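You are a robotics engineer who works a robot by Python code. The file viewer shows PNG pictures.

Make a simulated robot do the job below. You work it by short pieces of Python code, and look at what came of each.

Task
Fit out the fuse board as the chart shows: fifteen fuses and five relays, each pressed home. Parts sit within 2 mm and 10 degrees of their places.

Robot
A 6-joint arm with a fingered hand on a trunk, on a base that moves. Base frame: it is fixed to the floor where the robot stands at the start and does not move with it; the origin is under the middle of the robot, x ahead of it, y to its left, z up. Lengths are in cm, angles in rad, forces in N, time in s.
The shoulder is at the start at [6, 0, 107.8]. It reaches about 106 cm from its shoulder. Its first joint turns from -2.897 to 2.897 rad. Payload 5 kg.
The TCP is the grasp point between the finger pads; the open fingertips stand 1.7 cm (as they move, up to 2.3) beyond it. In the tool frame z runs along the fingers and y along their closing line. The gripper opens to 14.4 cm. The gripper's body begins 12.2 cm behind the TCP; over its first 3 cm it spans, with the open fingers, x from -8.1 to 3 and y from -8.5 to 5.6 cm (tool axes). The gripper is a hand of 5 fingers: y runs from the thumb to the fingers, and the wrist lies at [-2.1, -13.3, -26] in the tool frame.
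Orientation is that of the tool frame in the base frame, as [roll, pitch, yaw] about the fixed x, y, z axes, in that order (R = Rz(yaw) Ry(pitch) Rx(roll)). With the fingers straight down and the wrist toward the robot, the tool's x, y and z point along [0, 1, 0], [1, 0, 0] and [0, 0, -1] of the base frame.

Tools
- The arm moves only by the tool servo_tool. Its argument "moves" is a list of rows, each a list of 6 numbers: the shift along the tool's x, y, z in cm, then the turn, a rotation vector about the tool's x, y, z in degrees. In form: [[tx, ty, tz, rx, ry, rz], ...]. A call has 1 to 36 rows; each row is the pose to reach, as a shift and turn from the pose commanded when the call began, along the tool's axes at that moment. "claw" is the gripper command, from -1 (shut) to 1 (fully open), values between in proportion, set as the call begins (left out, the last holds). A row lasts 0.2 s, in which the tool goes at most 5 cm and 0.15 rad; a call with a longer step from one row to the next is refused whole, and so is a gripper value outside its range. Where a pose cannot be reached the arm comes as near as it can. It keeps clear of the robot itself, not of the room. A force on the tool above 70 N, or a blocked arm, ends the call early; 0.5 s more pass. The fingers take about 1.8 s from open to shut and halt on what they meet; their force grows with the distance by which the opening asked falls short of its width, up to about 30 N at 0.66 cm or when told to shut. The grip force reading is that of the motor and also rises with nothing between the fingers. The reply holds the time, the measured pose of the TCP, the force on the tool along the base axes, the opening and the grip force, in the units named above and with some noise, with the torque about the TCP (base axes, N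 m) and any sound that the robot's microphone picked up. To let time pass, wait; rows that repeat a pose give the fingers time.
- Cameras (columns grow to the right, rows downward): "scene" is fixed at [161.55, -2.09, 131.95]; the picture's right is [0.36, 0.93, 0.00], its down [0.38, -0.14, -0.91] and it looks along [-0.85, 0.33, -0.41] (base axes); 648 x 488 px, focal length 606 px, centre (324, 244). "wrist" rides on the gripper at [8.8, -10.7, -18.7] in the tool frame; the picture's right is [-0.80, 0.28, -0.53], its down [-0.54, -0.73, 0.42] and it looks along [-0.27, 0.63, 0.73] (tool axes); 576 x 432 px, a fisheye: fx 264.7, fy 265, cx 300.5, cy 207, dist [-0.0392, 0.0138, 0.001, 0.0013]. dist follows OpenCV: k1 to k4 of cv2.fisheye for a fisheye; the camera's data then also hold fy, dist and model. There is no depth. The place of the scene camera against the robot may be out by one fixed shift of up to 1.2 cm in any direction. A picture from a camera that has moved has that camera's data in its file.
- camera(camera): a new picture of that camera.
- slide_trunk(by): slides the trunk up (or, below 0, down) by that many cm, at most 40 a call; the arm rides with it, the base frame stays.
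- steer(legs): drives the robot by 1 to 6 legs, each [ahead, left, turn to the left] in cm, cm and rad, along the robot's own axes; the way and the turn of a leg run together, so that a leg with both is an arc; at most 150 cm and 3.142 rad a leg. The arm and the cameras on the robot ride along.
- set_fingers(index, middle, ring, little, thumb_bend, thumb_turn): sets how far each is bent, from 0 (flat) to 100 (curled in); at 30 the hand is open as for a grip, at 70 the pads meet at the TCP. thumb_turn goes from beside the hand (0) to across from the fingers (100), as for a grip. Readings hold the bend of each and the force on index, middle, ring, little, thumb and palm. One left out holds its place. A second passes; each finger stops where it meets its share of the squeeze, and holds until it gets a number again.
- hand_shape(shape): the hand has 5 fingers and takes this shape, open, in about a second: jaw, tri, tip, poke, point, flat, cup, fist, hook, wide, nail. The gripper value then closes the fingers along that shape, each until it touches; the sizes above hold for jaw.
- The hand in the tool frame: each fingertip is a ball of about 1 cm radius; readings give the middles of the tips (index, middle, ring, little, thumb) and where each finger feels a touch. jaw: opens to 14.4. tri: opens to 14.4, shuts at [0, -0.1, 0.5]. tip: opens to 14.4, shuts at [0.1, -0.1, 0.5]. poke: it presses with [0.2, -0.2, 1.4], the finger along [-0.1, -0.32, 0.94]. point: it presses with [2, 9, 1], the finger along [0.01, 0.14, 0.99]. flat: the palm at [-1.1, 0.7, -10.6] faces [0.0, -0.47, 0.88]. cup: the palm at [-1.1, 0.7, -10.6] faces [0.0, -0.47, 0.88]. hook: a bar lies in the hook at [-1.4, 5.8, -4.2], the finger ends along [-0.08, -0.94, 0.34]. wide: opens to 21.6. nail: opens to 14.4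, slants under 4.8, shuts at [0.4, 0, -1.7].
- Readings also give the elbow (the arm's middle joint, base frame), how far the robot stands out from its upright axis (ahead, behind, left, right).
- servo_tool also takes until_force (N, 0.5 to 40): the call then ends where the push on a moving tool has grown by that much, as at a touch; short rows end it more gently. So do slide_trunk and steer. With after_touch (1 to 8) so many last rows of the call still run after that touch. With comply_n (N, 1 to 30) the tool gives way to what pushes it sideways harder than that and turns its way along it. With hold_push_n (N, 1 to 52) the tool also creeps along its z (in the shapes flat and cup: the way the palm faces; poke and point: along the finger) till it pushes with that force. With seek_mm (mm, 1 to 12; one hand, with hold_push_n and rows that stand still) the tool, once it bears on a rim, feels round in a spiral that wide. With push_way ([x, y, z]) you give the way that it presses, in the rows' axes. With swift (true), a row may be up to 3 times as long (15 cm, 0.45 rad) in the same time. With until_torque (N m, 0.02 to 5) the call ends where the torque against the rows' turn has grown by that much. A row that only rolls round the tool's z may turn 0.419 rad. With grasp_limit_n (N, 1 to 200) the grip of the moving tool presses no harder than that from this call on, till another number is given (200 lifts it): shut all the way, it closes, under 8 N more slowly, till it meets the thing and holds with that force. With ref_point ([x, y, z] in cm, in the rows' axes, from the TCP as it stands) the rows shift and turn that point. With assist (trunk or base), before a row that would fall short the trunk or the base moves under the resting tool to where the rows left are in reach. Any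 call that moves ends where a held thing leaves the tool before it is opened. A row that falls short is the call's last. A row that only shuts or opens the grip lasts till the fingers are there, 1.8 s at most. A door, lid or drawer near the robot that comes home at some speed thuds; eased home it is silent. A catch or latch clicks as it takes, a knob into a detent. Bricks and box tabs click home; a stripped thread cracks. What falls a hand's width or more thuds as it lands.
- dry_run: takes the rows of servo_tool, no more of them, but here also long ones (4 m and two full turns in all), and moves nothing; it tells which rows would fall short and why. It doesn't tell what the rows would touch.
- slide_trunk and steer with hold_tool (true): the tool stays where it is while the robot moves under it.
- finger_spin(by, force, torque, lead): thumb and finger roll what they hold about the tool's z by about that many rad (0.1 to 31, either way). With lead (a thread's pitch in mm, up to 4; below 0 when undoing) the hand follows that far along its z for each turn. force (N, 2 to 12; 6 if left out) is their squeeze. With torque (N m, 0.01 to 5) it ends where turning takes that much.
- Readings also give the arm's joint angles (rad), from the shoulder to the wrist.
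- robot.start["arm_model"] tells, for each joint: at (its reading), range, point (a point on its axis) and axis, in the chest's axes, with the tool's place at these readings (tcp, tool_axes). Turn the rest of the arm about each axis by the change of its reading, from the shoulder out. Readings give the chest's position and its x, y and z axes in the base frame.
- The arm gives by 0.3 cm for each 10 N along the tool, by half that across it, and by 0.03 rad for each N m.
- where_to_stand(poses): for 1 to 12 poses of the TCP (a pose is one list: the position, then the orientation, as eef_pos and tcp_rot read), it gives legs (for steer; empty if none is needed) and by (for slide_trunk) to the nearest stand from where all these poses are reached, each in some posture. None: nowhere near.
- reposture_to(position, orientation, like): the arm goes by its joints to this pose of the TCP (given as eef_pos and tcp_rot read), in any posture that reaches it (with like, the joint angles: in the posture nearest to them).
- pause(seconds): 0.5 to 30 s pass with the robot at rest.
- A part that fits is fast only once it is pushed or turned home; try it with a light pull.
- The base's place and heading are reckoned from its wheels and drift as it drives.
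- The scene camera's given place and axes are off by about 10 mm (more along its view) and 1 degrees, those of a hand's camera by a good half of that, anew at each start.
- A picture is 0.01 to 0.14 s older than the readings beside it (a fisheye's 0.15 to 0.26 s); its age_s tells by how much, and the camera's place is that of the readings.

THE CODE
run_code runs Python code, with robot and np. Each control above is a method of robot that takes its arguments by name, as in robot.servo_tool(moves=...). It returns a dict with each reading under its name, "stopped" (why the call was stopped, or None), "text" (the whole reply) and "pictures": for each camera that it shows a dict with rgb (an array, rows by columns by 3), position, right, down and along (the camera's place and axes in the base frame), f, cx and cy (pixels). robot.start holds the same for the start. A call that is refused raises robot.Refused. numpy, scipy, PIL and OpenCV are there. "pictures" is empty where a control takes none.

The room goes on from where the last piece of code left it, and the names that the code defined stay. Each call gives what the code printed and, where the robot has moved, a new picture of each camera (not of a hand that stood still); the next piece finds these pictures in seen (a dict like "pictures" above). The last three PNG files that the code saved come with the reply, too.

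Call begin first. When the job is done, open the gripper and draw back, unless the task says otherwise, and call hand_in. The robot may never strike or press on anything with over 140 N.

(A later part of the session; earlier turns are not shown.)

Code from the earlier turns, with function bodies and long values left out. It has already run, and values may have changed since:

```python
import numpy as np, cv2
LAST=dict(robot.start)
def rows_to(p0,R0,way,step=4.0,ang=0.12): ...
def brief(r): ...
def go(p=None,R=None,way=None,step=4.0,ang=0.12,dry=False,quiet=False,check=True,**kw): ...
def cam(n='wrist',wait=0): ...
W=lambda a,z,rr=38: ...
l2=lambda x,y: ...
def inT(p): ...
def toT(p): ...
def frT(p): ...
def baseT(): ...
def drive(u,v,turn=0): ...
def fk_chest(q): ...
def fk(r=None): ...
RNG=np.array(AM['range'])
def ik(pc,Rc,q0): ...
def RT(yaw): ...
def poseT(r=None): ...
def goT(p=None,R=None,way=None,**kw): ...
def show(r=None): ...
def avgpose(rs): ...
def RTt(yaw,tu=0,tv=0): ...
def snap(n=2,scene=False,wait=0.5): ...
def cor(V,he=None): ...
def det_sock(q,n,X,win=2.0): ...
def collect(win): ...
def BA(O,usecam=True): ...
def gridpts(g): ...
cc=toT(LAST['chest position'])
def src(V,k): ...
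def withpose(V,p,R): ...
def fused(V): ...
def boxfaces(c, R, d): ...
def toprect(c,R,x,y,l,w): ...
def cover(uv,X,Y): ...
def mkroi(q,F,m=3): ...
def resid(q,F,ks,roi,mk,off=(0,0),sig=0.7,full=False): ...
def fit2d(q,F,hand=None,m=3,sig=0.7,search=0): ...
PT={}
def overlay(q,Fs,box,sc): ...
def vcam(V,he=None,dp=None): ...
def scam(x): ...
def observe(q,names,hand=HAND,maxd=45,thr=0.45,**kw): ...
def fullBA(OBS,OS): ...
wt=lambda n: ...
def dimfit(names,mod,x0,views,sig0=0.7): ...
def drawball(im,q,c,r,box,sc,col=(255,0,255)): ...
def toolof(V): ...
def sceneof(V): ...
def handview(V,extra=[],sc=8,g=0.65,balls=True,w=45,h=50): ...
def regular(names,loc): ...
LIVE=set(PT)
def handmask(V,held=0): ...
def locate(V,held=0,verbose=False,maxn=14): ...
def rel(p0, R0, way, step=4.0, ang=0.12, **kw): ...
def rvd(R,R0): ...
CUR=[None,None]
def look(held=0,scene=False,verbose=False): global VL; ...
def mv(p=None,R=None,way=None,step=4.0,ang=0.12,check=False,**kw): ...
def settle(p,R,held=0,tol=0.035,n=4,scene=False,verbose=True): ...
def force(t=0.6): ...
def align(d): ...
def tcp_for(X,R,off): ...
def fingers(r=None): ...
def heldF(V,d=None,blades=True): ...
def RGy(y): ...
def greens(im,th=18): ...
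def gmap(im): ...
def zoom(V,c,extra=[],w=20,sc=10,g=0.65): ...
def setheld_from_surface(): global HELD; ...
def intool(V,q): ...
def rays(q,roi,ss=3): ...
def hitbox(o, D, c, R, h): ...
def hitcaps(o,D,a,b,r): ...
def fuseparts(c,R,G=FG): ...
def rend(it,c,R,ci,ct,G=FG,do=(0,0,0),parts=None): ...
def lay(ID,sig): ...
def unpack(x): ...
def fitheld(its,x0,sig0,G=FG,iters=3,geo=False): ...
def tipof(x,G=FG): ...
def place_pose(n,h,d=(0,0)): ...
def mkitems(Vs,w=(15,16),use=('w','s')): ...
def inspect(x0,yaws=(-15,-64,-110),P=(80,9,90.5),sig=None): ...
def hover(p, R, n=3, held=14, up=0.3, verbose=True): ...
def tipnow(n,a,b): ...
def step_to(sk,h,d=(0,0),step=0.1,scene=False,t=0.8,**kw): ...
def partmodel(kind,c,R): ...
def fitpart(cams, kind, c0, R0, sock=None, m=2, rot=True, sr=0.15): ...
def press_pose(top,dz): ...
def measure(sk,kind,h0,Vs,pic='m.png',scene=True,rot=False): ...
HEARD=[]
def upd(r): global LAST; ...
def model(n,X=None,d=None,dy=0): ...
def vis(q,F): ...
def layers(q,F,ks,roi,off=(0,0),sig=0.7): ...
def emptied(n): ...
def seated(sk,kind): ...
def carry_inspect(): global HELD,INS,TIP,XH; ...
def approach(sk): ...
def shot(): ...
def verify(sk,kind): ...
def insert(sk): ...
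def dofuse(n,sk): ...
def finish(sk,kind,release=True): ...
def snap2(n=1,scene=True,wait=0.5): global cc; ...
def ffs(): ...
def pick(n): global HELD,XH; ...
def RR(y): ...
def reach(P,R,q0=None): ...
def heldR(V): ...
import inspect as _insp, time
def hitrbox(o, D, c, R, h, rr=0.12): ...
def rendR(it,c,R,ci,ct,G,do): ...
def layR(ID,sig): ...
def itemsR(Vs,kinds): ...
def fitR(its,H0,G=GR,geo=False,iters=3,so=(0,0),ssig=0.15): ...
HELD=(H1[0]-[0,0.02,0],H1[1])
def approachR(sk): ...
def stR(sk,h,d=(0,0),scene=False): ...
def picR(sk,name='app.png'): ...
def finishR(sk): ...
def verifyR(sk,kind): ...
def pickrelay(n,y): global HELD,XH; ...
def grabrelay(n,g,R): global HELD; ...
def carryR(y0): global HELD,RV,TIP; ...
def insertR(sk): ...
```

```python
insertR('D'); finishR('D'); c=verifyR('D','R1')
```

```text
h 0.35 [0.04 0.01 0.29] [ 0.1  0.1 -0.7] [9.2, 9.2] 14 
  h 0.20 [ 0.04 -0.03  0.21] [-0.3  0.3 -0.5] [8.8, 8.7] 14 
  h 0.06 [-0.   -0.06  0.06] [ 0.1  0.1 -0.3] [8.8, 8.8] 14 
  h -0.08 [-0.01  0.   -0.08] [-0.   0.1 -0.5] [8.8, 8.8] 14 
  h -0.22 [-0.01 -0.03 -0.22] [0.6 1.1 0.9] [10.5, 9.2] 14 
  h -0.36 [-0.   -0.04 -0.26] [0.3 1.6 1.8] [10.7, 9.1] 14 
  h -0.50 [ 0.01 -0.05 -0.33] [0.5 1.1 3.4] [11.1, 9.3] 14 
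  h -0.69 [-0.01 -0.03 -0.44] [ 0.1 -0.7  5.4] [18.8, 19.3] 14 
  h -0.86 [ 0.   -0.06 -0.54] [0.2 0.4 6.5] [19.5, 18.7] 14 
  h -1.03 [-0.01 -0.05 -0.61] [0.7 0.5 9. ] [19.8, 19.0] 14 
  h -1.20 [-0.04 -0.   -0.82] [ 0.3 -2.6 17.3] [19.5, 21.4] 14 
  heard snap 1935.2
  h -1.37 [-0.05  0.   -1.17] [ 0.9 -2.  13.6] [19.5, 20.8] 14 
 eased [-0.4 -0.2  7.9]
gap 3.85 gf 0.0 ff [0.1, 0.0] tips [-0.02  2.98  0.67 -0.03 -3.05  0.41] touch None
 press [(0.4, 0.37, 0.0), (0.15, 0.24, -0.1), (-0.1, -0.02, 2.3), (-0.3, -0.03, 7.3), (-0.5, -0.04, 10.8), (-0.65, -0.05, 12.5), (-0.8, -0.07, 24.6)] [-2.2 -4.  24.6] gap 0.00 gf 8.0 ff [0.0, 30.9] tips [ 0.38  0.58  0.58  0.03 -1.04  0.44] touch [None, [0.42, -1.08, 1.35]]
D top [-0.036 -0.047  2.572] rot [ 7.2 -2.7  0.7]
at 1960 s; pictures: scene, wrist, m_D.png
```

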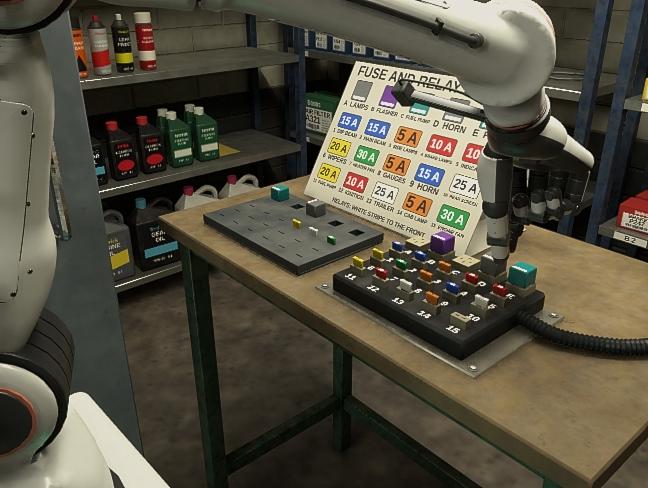

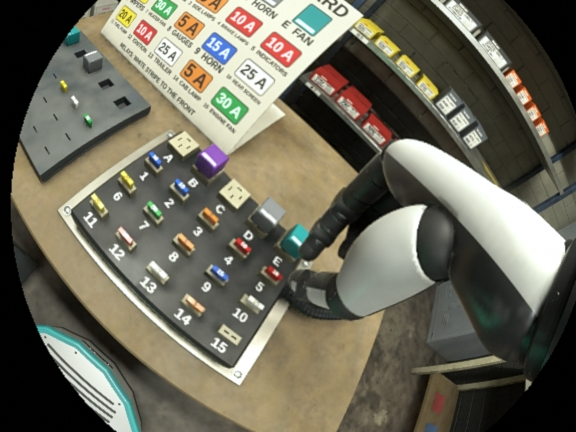

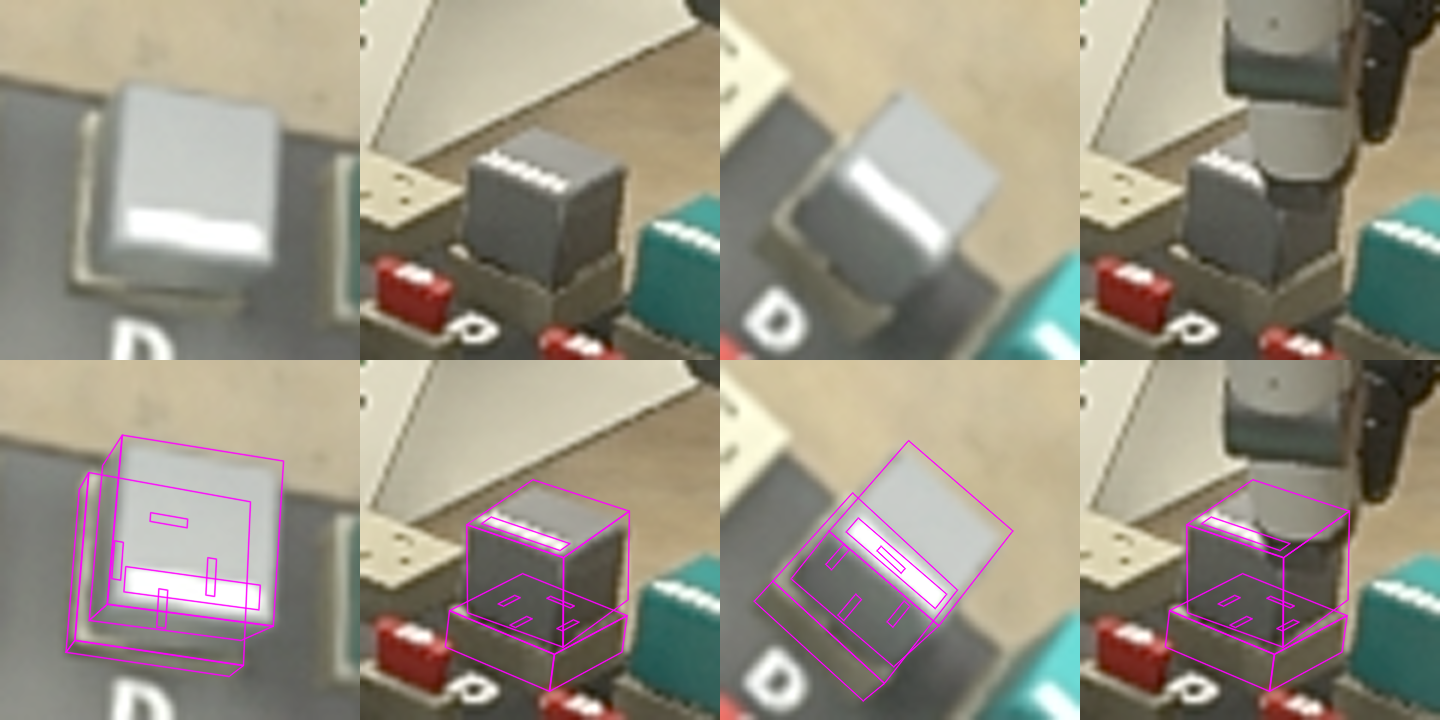

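```python
pickrelay('R0',0); T=np.array(LAST['fingertips']); HELD[0][1]=0.08; print(HELD); carryR(0); approachR('C')
```

```text
gap 3.85 gf 0.1 ff [0.1, 0.0] tips [ 0.09  2.97  0.56 -0.03 -2.98  0.41] touch None
hover bias [-0.02   0.031 -0.017] [0.018 0.009 0.027] [-0.17  0.05 -0.13] 14 0.12
R0 at relay 0 [-0.03 -0.01  0.04] [ 0.3 -0.2  0. ] gap 3.85 gf 0.2 ff [0.0, 0.1] tips [ 0.09  2.97  0.56 -0.03 -2.98  0.41] touch None 14
 shut gap 2.36 gf 3.8 ff [3.7, 3.8] tips [ 0.12  2.26  0.52  0.04 -2.45  0.43] touch [[0.09, 1.36, 0.61], [0.05, -1.42, 0.38]]
 firm [0.208 0.488 0.96 ] gap 2.20 gf 10.2 ff [10.0, 10.0] tips [-0.03  2.05  0.64  0.01 -2.26  0.43] touch [[0.0, 1.37, 0.61], [0.04, -1.51, 0.44]]
 lift [ 0.2  0.2 -0.3] [9.9, 9.9] None
 lift [ 0.2  0.6 -0.2] [10.0, 10.0] None
 lift [ 0.2 -0.3 -0.6] [9.3, 9.4] None
(array([ 0.078,  0.08 , -0.437]), array([[-1.   ,  0.008, -0.005],
       [ 0.008,  1.   ,  0.031],
       [ 0.006,  0.03 , -1.   ]]))
 carried None gap 2.23 gf 10.0 ff [9.6, 9.6] tips [ 0.13  2.12  0.64  0.07 -2.28  0.38] touch [[0.08, 1.43, 0.58], [0.07, -1.4, 0.41]]
relay top [ 0.136  0.075 -0.396] turn [ 0.31 -0.18 -0.01] tips [ 0.08  2.12  0.71  0.13 -2.2   0.32] scene ofs [0.02 0.05] [-0.    0.01 -0.03 -0.    0.02  0.02  0.02  0.02] 
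 TIP [ 0.143 -0.072  3.142]
n 14 rms 0.24 dp [-0.03   0.056  0.009] [-0.004  0.003 -0.014]
[ 0.009 -0.082  0.072] gap 2.21 gf 10.6 ff [9.8, 9.8] tips [ 0.13  2.12  0.64  0.06 -2.23  0.43] touch [[0.09, 1.33, 0.66], [0.1, -1.44, 0.34]]
hover bias [0.04  0.017 0.046] [0.022 0.02  0.01 ] [ 0.11  0.04 -0.02] 14 0.22
at 2011 s; pictures: scene, wrist, pick.png, held.png, app.png
```

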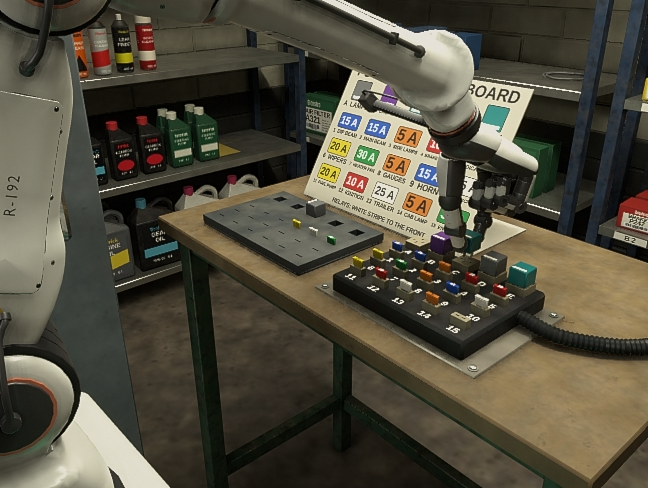

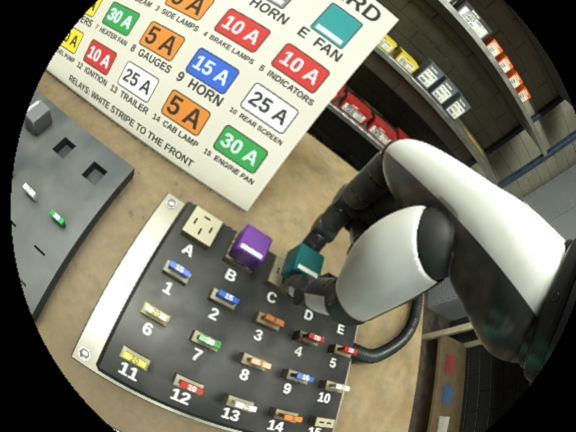

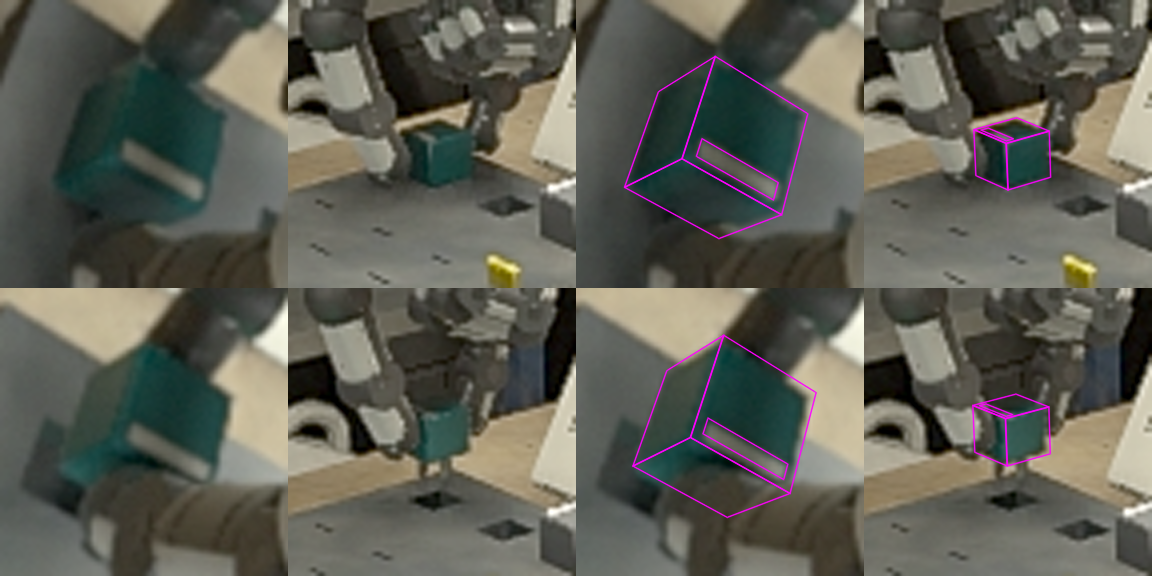

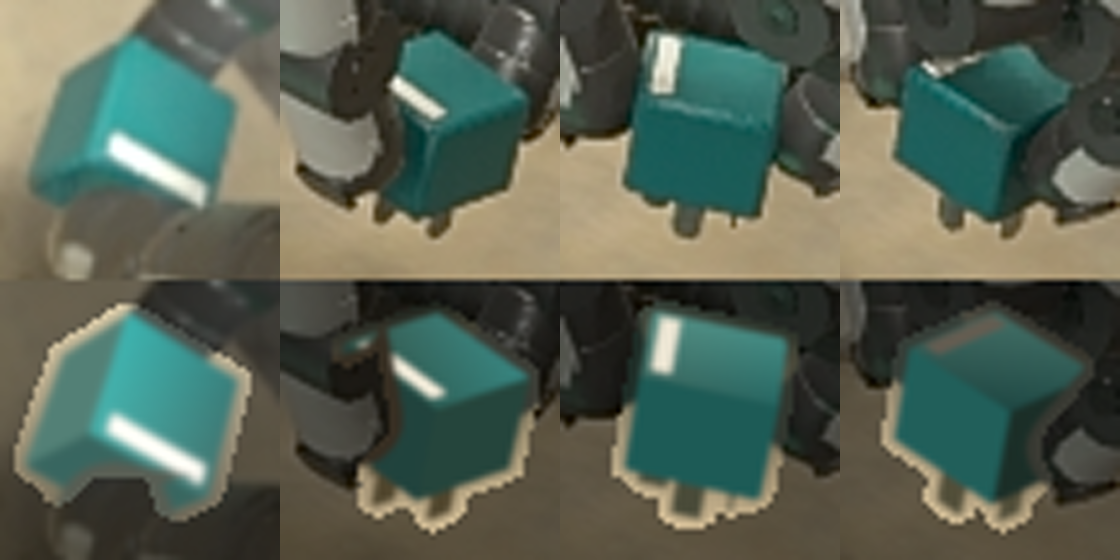

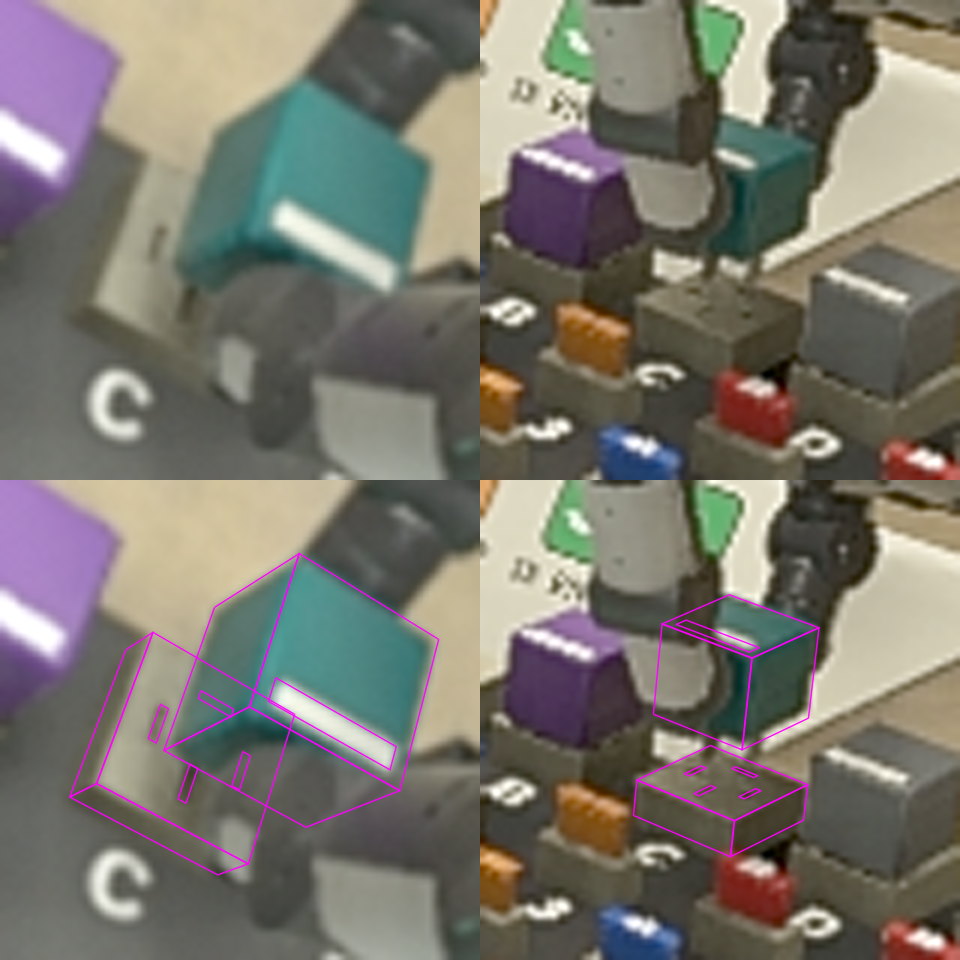

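```python
insertR('C'); finishR('C'); c=verifyR('C','R0')
X=PT['R2']; R=RR(-90); g=tcp_for(X,R,[0.05,0.08,-0.4])
way=[(CUR[0]*[1,1,0]+[0,0,98.5],CUR[1]),([40,17,98],R),([g[0],20,95],R),(g+[0,0,3.2],R),(g,R)]
print(robot.dry_run(moves=rows_to(CUR[0],CUR[1],way,4.0,0.12))['text'])
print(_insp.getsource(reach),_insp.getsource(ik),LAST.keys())
```

```text
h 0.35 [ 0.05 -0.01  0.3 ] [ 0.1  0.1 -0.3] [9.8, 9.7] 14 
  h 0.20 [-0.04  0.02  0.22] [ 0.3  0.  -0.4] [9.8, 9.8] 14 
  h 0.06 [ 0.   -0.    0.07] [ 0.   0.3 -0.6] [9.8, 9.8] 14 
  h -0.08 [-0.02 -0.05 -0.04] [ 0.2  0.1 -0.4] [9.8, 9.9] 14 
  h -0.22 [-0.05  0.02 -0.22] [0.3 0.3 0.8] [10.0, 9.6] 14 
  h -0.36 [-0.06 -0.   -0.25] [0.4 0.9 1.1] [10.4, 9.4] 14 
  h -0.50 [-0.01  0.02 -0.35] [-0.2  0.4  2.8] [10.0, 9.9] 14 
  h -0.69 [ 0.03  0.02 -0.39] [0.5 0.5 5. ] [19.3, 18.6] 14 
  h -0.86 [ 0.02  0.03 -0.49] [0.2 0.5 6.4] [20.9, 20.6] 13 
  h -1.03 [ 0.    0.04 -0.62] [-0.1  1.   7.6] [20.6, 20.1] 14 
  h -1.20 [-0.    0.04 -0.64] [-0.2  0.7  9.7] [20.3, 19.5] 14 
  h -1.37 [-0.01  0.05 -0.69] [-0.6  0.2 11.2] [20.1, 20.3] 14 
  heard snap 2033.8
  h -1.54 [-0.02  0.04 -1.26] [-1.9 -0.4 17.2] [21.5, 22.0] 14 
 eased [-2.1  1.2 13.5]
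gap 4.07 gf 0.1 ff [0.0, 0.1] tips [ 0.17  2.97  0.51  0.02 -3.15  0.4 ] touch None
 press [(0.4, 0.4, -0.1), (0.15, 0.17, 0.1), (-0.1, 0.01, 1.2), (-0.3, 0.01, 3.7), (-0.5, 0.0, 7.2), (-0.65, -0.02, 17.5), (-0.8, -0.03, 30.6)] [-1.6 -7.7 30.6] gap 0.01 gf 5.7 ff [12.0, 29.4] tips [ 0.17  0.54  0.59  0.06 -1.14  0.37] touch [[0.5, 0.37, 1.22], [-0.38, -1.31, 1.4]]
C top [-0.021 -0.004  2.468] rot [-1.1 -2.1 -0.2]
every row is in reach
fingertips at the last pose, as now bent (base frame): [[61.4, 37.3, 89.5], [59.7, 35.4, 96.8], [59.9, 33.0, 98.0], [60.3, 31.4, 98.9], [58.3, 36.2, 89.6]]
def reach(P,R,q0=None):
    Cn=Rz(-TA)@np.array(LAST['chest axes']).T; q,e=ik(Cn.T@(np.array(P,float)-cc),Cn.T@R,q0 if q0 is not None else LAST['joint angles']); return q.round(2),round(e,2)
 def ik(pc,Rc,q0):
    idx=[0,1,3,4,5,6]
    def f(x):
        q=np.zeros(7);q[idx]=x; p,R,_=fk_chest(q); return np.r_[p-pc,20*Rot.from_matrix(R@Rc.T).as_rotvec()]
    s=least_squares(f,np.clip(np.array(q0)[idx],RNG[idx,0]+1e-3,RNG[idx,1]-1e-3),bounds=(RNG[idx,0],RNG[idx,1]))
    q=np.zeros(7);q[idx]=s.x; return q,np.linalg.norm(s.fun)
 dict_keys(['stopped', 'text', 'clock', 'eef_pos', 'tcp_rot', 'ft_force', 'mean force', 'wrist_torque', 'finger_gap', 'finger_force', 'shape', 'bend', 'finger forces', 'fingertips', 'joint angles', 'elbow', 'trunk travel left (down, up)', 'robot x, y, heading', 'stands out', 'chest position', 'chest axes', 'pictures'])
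at 2060 s; pictures: scene, wrist, m_C.png
```

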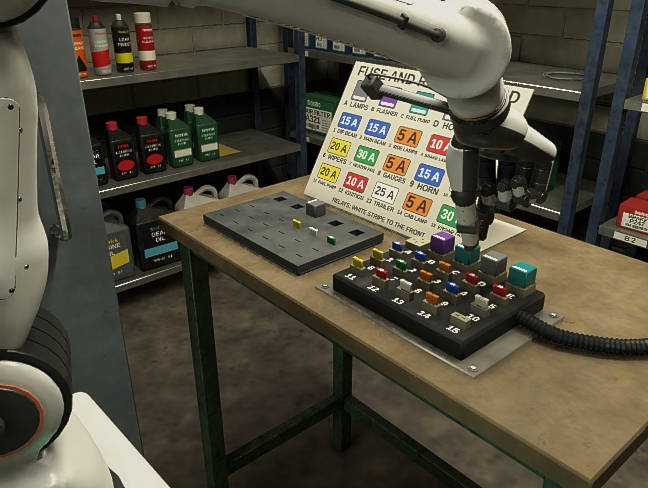

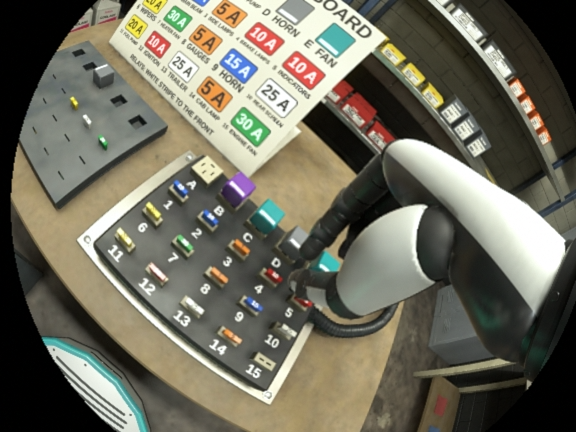

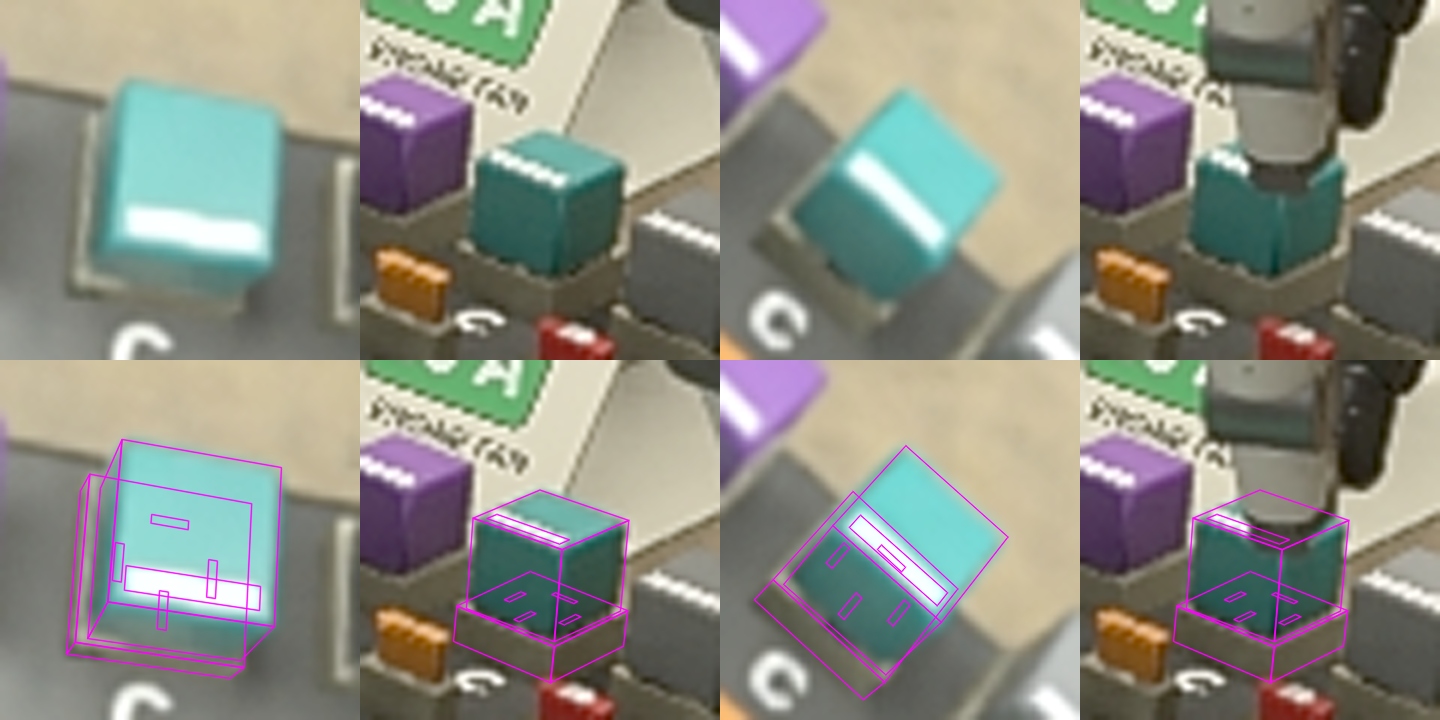

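```python
q=None
for P,Rq in [([40,17,98],R),([g[0]+3,20,95.5],R),(g+[0,0,3.3],R),(g,R),(g+[0,0,2.5],R),([g[0]+4,20,94.5],RR(-80)),([36,16,98],RR(-60))]:
    q,e=reach(P,Rq,q); print(np.round(P,1),q,e)
print(RNG.T)
way=[(CUR[0]*[1,1,0]+[0,0,98.5],CUR[1]),([40,17,98],R),([g[0]+3,20,95.5],R),(g+[0,0,3.3],R),(g,R),(g+[0,0,2.5],R),([g[0]+4,20,94.5],RR(-80)),([36,16,98],RR(-60))]
print(robot.dry_run(moves=rows_to(CUR[0],CUR[1],way,5.0,0.14))['text'])
```

```text
[40 17 98] [-0.44  0.43  0.    1.35 -1.31  2.1   1.37] 0.0
[26.8 20.  95.5] [-0.6   0.76  0.    0.89 -1.47  2.41  1.23] 0.0
[23.8 24.6 93.5] [-0.6   1.11  0.    0.32 -1.9   2.86  0.72] 0.17
[23.8 24.6 90.2] [-0.6   1.07  0.    0.48 -1.63  2.59  1.03] 0.0
[23.8 24.6 92.7] [-0.6   1.13  0.    0.31 -1.9   2.86  0.72] 0.02
[27.8 20.  94.5] [-0.6   0.65  0.    1.1  -1.33  2.12  1.32] 0.0
[36 16 98] [-0.53  0.24  0.    1.6  -1.19  1.66  1.28] 0.0
[[-2.862 -1.466  0.     0.035 -2.862 -2.862 -3.002]
 [ 2.862  2.059  0.     2.566  2.862  2.862  3.002]]
every row is in reach
fingertips at the last pose, as now bent (base frame): [[75.3, 34.2, 97.4], [74.8, 31.6, 104.6], [76.1, 29.7, 105.8], [77.3, 28.5, 106.7], [73.2, 31.7, 97.5]]
at 2060 s; pictures: scene, wrist
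```

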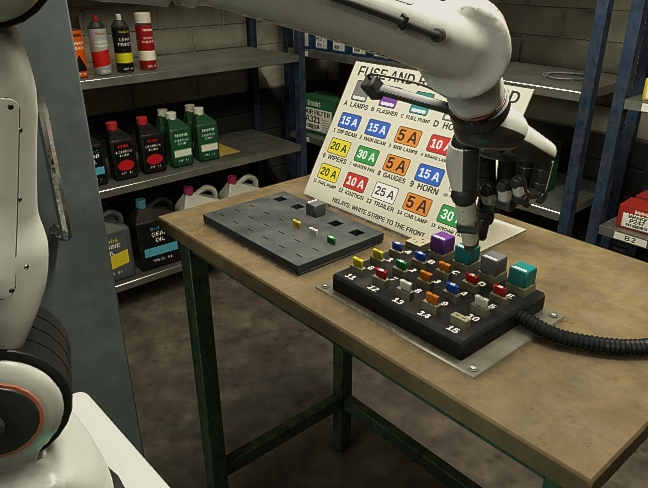

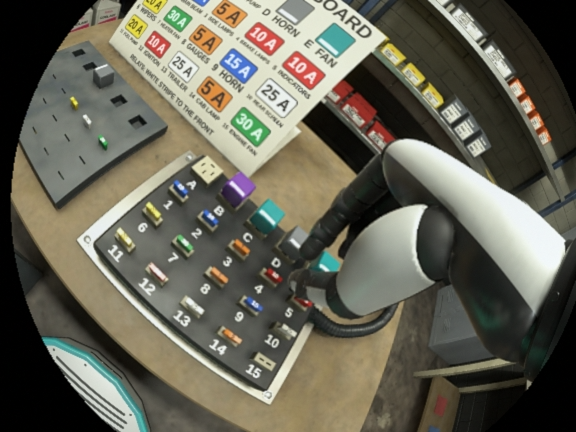

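```python
for dz in(0,5,10,15):
    q=None; print('trunk +',dz)
    for P,Rq in [([40,17,98],R),([g[0]+3,20,95.5],R),(g+[0,0,3.3],R),(g,R),([48.5,25,93],RR(0)),([80,9,93],RR(-15)),([80,9,93],RR(-100))]:
        q,e=reach(np.array(P)-[0,0,dz],Rq,q); print('  ',np.round(P,1),q,e)
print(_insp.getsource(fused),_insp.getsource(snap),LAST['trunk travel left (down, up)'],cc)
```

```text
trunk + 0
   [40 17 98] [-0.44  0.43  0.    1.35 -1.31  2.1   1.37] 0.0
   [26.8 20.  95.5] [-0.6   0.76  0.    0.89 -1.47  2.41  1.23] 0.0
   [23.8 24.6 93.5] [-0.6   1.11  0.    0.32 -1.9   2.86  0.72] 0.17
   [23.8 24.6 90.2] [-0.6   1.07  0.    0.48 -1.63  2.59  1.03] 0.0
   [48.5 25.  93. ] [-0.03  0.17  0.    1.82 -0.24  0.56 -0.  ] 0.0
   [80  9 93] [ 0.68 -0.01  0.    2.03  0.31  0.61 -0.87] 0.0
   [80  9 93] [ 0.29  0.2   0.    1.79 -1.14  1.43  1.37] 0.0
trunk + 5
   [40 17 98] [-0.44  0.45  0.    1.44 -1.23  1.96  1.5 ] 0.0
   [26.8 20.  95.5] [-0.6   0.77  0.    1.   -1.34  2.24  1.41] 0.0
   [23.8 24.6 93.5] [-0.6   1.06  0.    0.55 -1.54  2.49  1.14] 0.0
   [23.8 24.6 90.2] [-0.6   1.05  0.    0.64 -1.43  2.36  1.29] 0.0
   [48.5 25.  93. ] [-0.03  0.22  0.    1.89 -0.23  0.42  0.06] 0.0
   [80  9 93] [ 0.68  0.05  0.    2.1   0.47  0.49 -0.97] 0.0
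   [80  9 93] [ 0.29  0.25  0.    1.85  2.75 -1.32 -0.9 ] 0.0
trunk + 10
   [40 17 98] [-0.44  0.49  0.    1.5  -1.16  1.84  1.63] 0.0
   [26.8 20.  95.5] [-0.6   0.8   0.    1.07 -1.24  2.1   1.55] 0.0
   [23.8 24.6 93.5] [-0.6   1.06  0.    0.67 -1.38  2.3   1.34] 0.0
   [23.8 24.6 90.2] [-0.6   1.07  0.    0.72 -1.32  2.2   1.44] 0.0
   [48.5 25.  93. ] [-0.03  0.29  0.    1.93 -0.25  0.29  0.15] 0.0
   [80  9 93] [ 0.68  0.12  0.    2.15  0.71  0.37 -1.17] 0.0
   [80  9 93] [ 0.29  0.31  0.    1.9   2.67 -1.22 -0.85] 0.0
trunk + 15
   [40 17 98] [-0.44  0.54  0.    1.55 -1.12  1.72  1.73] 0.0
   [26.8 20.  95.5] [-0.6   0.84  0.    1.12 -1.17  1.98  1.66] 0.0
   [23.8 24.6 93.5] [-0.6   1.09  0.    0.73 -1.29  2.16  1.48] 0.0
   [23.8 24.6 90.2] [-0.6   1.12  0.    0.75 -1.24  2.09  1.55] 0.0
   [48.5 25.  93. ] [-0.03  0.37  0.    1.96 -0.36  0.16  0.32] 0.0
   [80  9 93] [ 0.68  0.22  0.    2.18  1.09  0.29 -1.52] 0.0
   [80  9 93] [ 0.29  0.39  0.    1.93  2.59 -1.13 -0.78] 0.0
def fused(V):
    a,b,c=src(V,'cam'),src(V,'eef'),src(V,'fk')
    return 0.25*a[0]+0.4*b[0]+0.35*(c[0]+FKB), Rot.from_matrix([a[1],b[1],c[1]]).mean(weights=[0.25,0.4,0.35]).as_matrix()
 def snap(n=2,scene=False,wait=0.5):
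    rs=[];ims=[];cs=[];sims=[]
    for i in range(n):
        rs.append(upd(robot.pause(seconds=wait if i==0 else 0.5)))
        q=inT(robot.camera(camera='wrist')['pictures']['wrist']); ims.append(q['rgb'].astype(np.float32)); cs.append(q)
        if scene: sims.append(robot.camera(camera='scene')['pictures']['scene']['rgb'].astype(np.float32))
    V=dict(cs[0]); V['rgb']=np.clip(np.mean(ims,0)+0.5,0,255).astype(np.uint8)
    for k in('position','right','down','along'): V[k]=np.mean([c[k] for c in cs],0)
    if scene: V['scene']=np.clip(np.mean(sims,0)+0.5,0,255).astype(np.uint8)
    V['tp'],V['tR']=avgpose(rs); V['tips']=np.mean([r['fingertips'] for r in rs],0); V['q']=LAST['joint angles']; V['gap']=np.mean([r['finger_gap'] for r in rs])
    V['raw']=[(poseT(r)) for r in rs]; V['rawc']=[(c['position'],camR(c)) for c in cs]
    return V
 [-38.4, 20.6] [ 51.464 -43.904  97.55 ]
at 2060 s; pictures: none, as the robot has not moved
```

```python
r=upd(robot.slide_trunk(by=7)); print(r['stopped'],r['trunk travel left (down, up)']); force(0.5); look(); look(verbose=True); print(CUR[0],cc)
n='R2'; X=PT[n]; R=RR(-90); g=tcp_for(X,R,[0.05,0.08,-0.4])
r=mv(way=[([50,15,101],RR(-45)),([40,17,98],R),([g[0]+3,20,96],R),(g+[0,0,4.5],R)],check=True,claw=-0.47,grasp_limit_n=3,step=3); force(0.5); print(r['stopped'],fingers(),LAST['joint angles'])
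look(verbose=True); LIVE.discard(n); mv(g+[0,0,3.2],R,step=1); hover(g+[0,0,2.8],R,2,held=30)
r=mv(g+[0,0,0.3],R,step=0.5,until_force=4); assert not r['stopped'],r['stopped']
grabrelay(n,g,R); print(HELD,LAST['joint angles'])
```

```text
None [-45.4, 13.6]
n 14 rms 0.16 dp [-0.022  0.04   0.003] [0.001 0.005 0.027]
[ 62.901  18.924 105.448] [ 51.464 -43.904 104.25 ]
None gap 3.56 gf 0.0 ff [0.0, 0.0] tips [ 0.05  2.87  0.64  0.   -2.98  0.42] touch None [-0.593, 1.059, 0.0, 0.548, -1.538, 2.485, 1.147]
n 3 rms 0.08 dp [0.05  0.045 0.018] [-0.007 -0.007  0.006]
hover bias [-0.005  0.002 -0.029] [0.013 0.024 0.025] [-0.08  0.5   0.3 ] 5 0.08
R2 at relay 0 [ 0.04  0.02 -0.01] [-0.2 -0.2  0.3] gap 3.56 gf 0.0 ff [0.0, 0.0] tips [ 0.05  2.87  0.64  0.   -2.98  0.42] touch None 6
 shut gap 2.33 gf 3.8 ff [4.0, 4.1] tips [ 0.08  2.11  0.57 -0.07 -2.4   0.46] touch [[0.04, 1.28, 0.6], [-0.01, -1.48, 0.57]]
 firm [-0.245  0.254  0.38 ] gap 2.15 gf 9.8 ff [9.9, 9.6] tips [ 0.08  2.11  0.57  0.03 -2.33  0.41] touch [[0.14, 1.31, 0.58], [0.08, -1.43, 0.34]]
 lift [ 1.2 -0.1 -0.4] [10.3, 9.2] None
 lift [ 0.1 -0.2 -0.6] [9.7, 9.6] None
 lift [-0.3 -0.2 -0.5] [9.4, 9.4] None
(array([ 0.011,  0.12 , -0.386]), array([[-1.   ,  0.018,  0.002],
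       [ 0.018,  0.999,  0.028],
       [-0.002,  0.028, -1.   ]])) [-0.597, 1.047, 0.0, 0.623, -1.449, 2.381, 1.262]
at 2085 s; pictures: scene, wrist, pick.png
```

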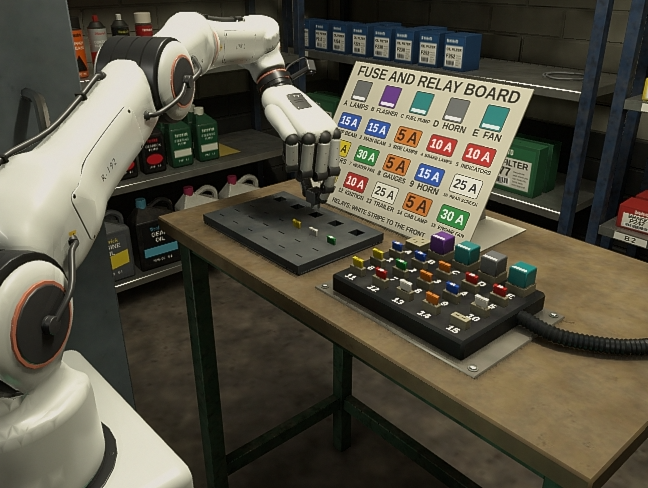

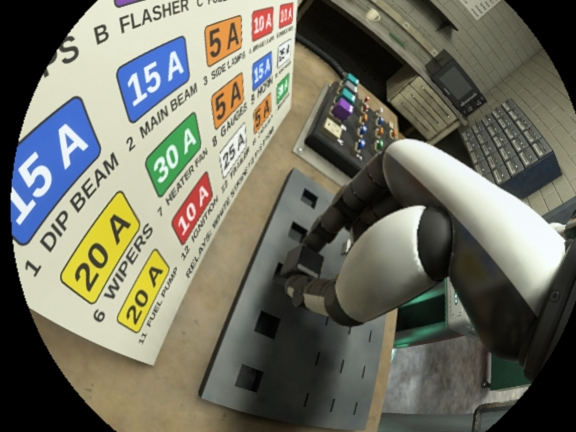

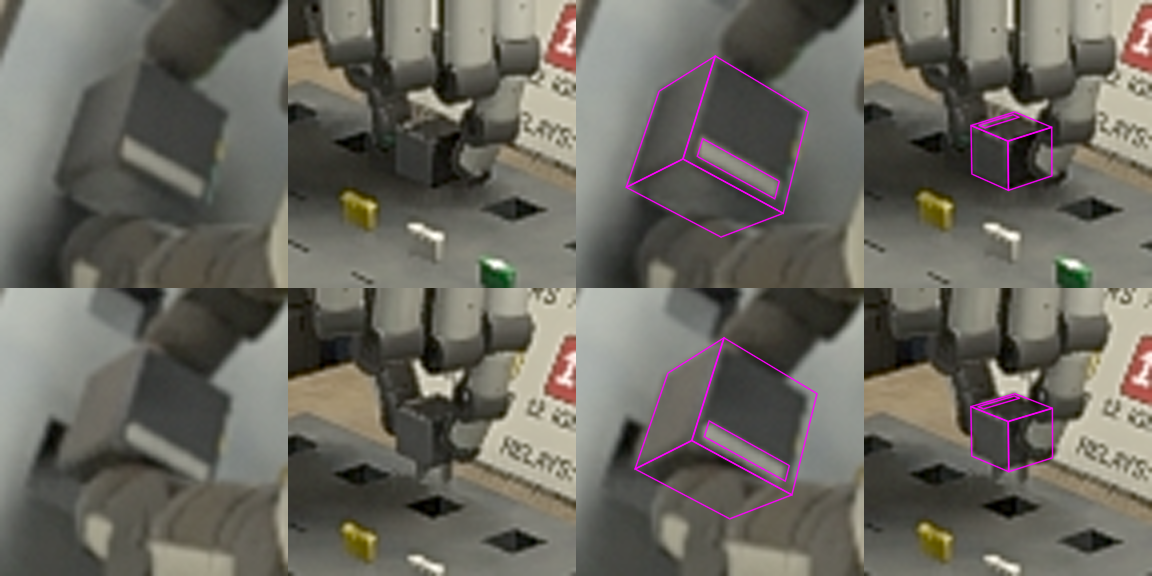

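```python
HELD[0][1]=0.05
r=mv(way=[(CUR[0]+[0,0,1],CUR[1]),([28,19,96.5],RR(-85)),([33,17,101],RR(-60)),([34,15,104],RR(-30))],step=2,check=True); print(r['stopped'],fingers())
r=upd(robot.slide_trunk(by=-7)); print(r['stopped'],r['trunk travel left (down, up)']); force(0.5); look(30); look(30,verbose=True); print(CUR[0],cc,ffs())
carryR(-30); approachR('A')
```

```text
None gap 2.15 gf 9.7 ff [9.7, 9.6] tips [-0.02  1.99  0.64  0.06 -2.34  0.41] touch [[-0.03, 1.33, 0.52], [0.05, -1.52, 0.45]]
None [-38.4, 20.6]
n 14 rms 0.16 dp [-0.068  0.043  0.057] [-0.    -0.019  0.029]
[34.013 14.87  97.024] [ 51.464 -43.904  97.52 ] [9.7, 9.7]
 carried None gap 2.15 gf 9.9 ff [9.6, 9.5] tips [-0.02  1.99  0.64  0.06 -2.34  0.41] touch [[-0.02, 1.3, 0.57], [-0.03, -1.53, 0.38]]
relay top [ 0.081 -0.015 -0.419] turn [ 0.82 -0.82 -0.77] tips [ 0.02  2.    0.68  0.09 -2.27  0.36] scene ofs [0.   0.03] [-0.01  0.01 -0.04 -0.02  0.03  0.01  0.01  0.03] 
 TIP [ 0.021 -0.186  3.118]
n 14 rms 0.17 dp [ 0.002  0.033 -0.05 ] [ 0.007 -0.002  0.018]
[-0.005 -0.08  -0.01 ] gap 2.25 gf 9.3 ff [9.4, 9.5] tips [ 0.07  2.03  0.63  0.04 -2.31  0.41] touch [[0.11, 1.31, 0.57], [0.12, -1.55, 0.49]]
hover bias [0.042 0.049 0.013] [0.023 0.023 0.025] [ 0.27 -0.05 -0.11] 14 0.19
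at 2120 s; pictures: scene, wrist, held.png, app.png
```

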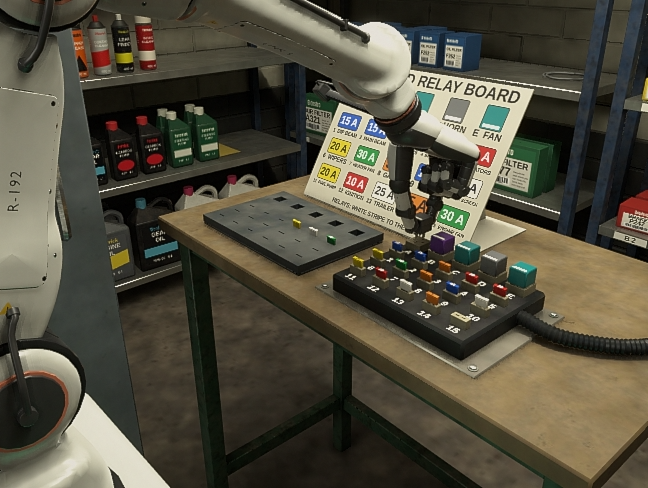

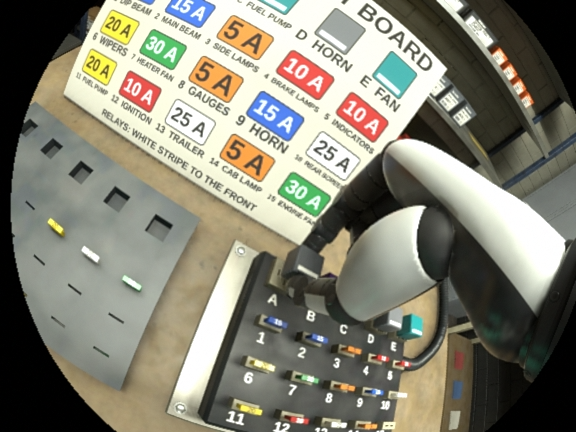

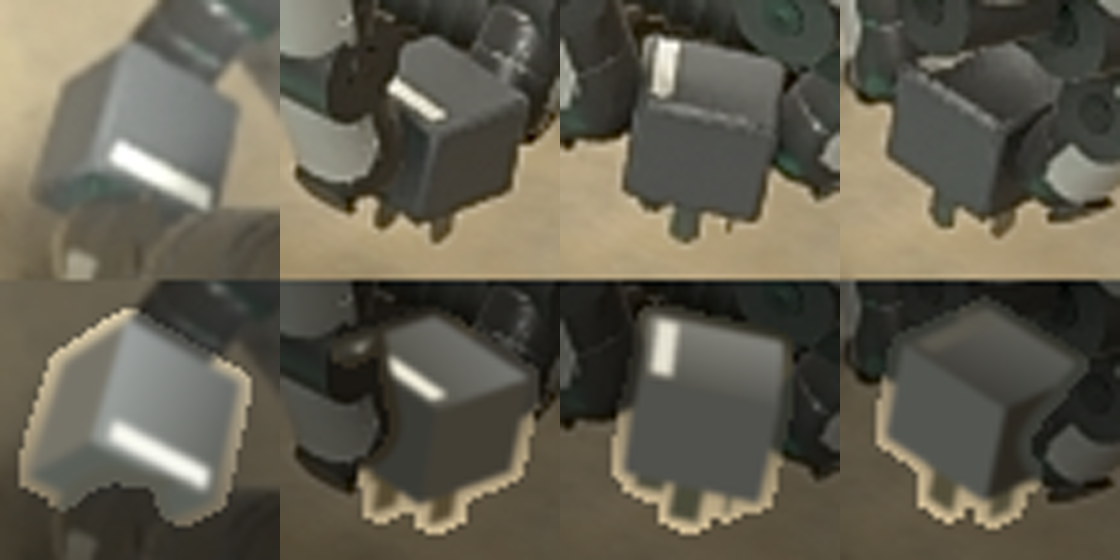

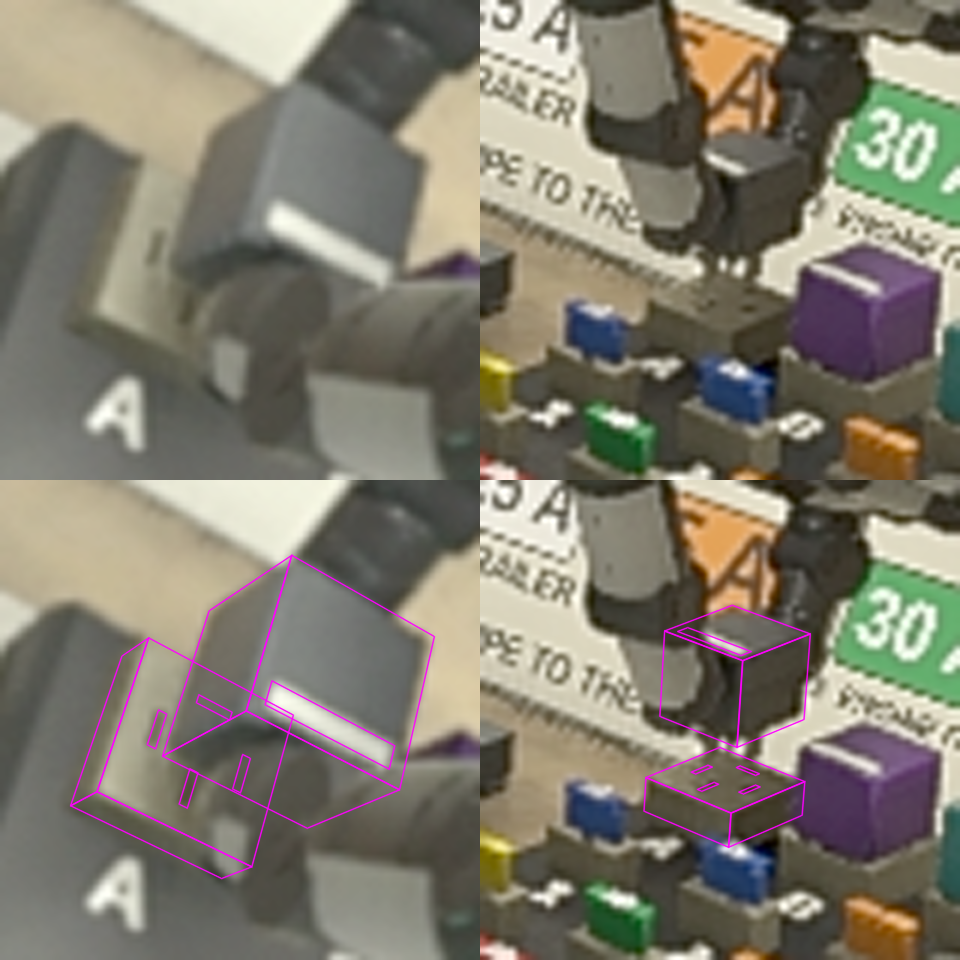

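```python
insertR('A'); finishR('A'); c=verifyR('A','R2')
```

```text
h 0.35 [ 0.05 -0.    0.33] [-0.3  0.4 -0.4] [9.0, 9.0] 14 
  h 0.20 [ 0.01 -0.04  0.23] [-0.2 -0.1 -0.3] [9.0, 9.0] 14 
  h 0.06 [ 0.04 -0.01  0.01] [ 0.2  0.2 -0.4] [9.0, 9.0] 14 
  h -0.08 [ 0.   -0.05 -0.07] [-0.2  0.2  0.1] [9.0, 9.0] 14 
  h -0.22 [-0.01 -0.05 -0.2 ] [0.5 0.2 1.5] [9.6, 8.9] 14 
  h -0.36 [ 0.01 -0.03 -0.27] [-0.1  0.2  2.6] [9.4, 9.3] 14 
  h -0.55 [ 0.02 -0.04 -0.37] [-0.1 -0.2  3.9] [19.9, 20.0] 14 
  h -0.72 [ 0.03 -0.03 -0.49] [ 0.2 -0.1  7.2] [20.1, 20.6] 14 
  h -0.89 [ 0.07 -0.05 -0.57] [-0.6  0.5  6.7] [20.6, 20.1] 14 
  h -1.06 [ 0.02 -0.05 -0.6 ] [0.4 0.6 8.7] [20.8, 20.2] 14 
  h -1.23 [-0.02 -0.01 -0.84] [ 0.9 -2.5 17. ] [21.4, 23.4] 14 
  heard snap 2141.6
  h -1.40 [-0.01  0.08 -1.29] [ 1.6 -5.8 22.4] [20.0, 25.6] 14 
 eased [ 1.7 -4.6 15.5]
gap 3.80 gf 0.2 ff [0.0, 0.0] tips [ 0.04  2.98  0.63  0.01 -2.95  0.36] touch None
 press [(0.4, 0.39, -0.2), (0.15, 0.15, 0.2), (-0.1, 0.04, 0.1), (-0.3, -0.02, 2.7), (-0.5, -0.02, 5.4), (-0.65, -0.06, 8.6), (-0.8, -0.09, 20.7), (-0.95, -0.1, 34.1)] [-1.5 -4.  34.1] gap 0.01 gf 8.2 ff [0.0, 32.4] tips [ 0.15  0.5   0.68  0.03 -1.03  0.32] touch [None, [0.03, -1.1, 1.28]]
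A top [-0.075 -0.061  2.808] rot [14.6  6.2  1.5]
at 2169 s; pictures: scene, wrist, m_A.png
```

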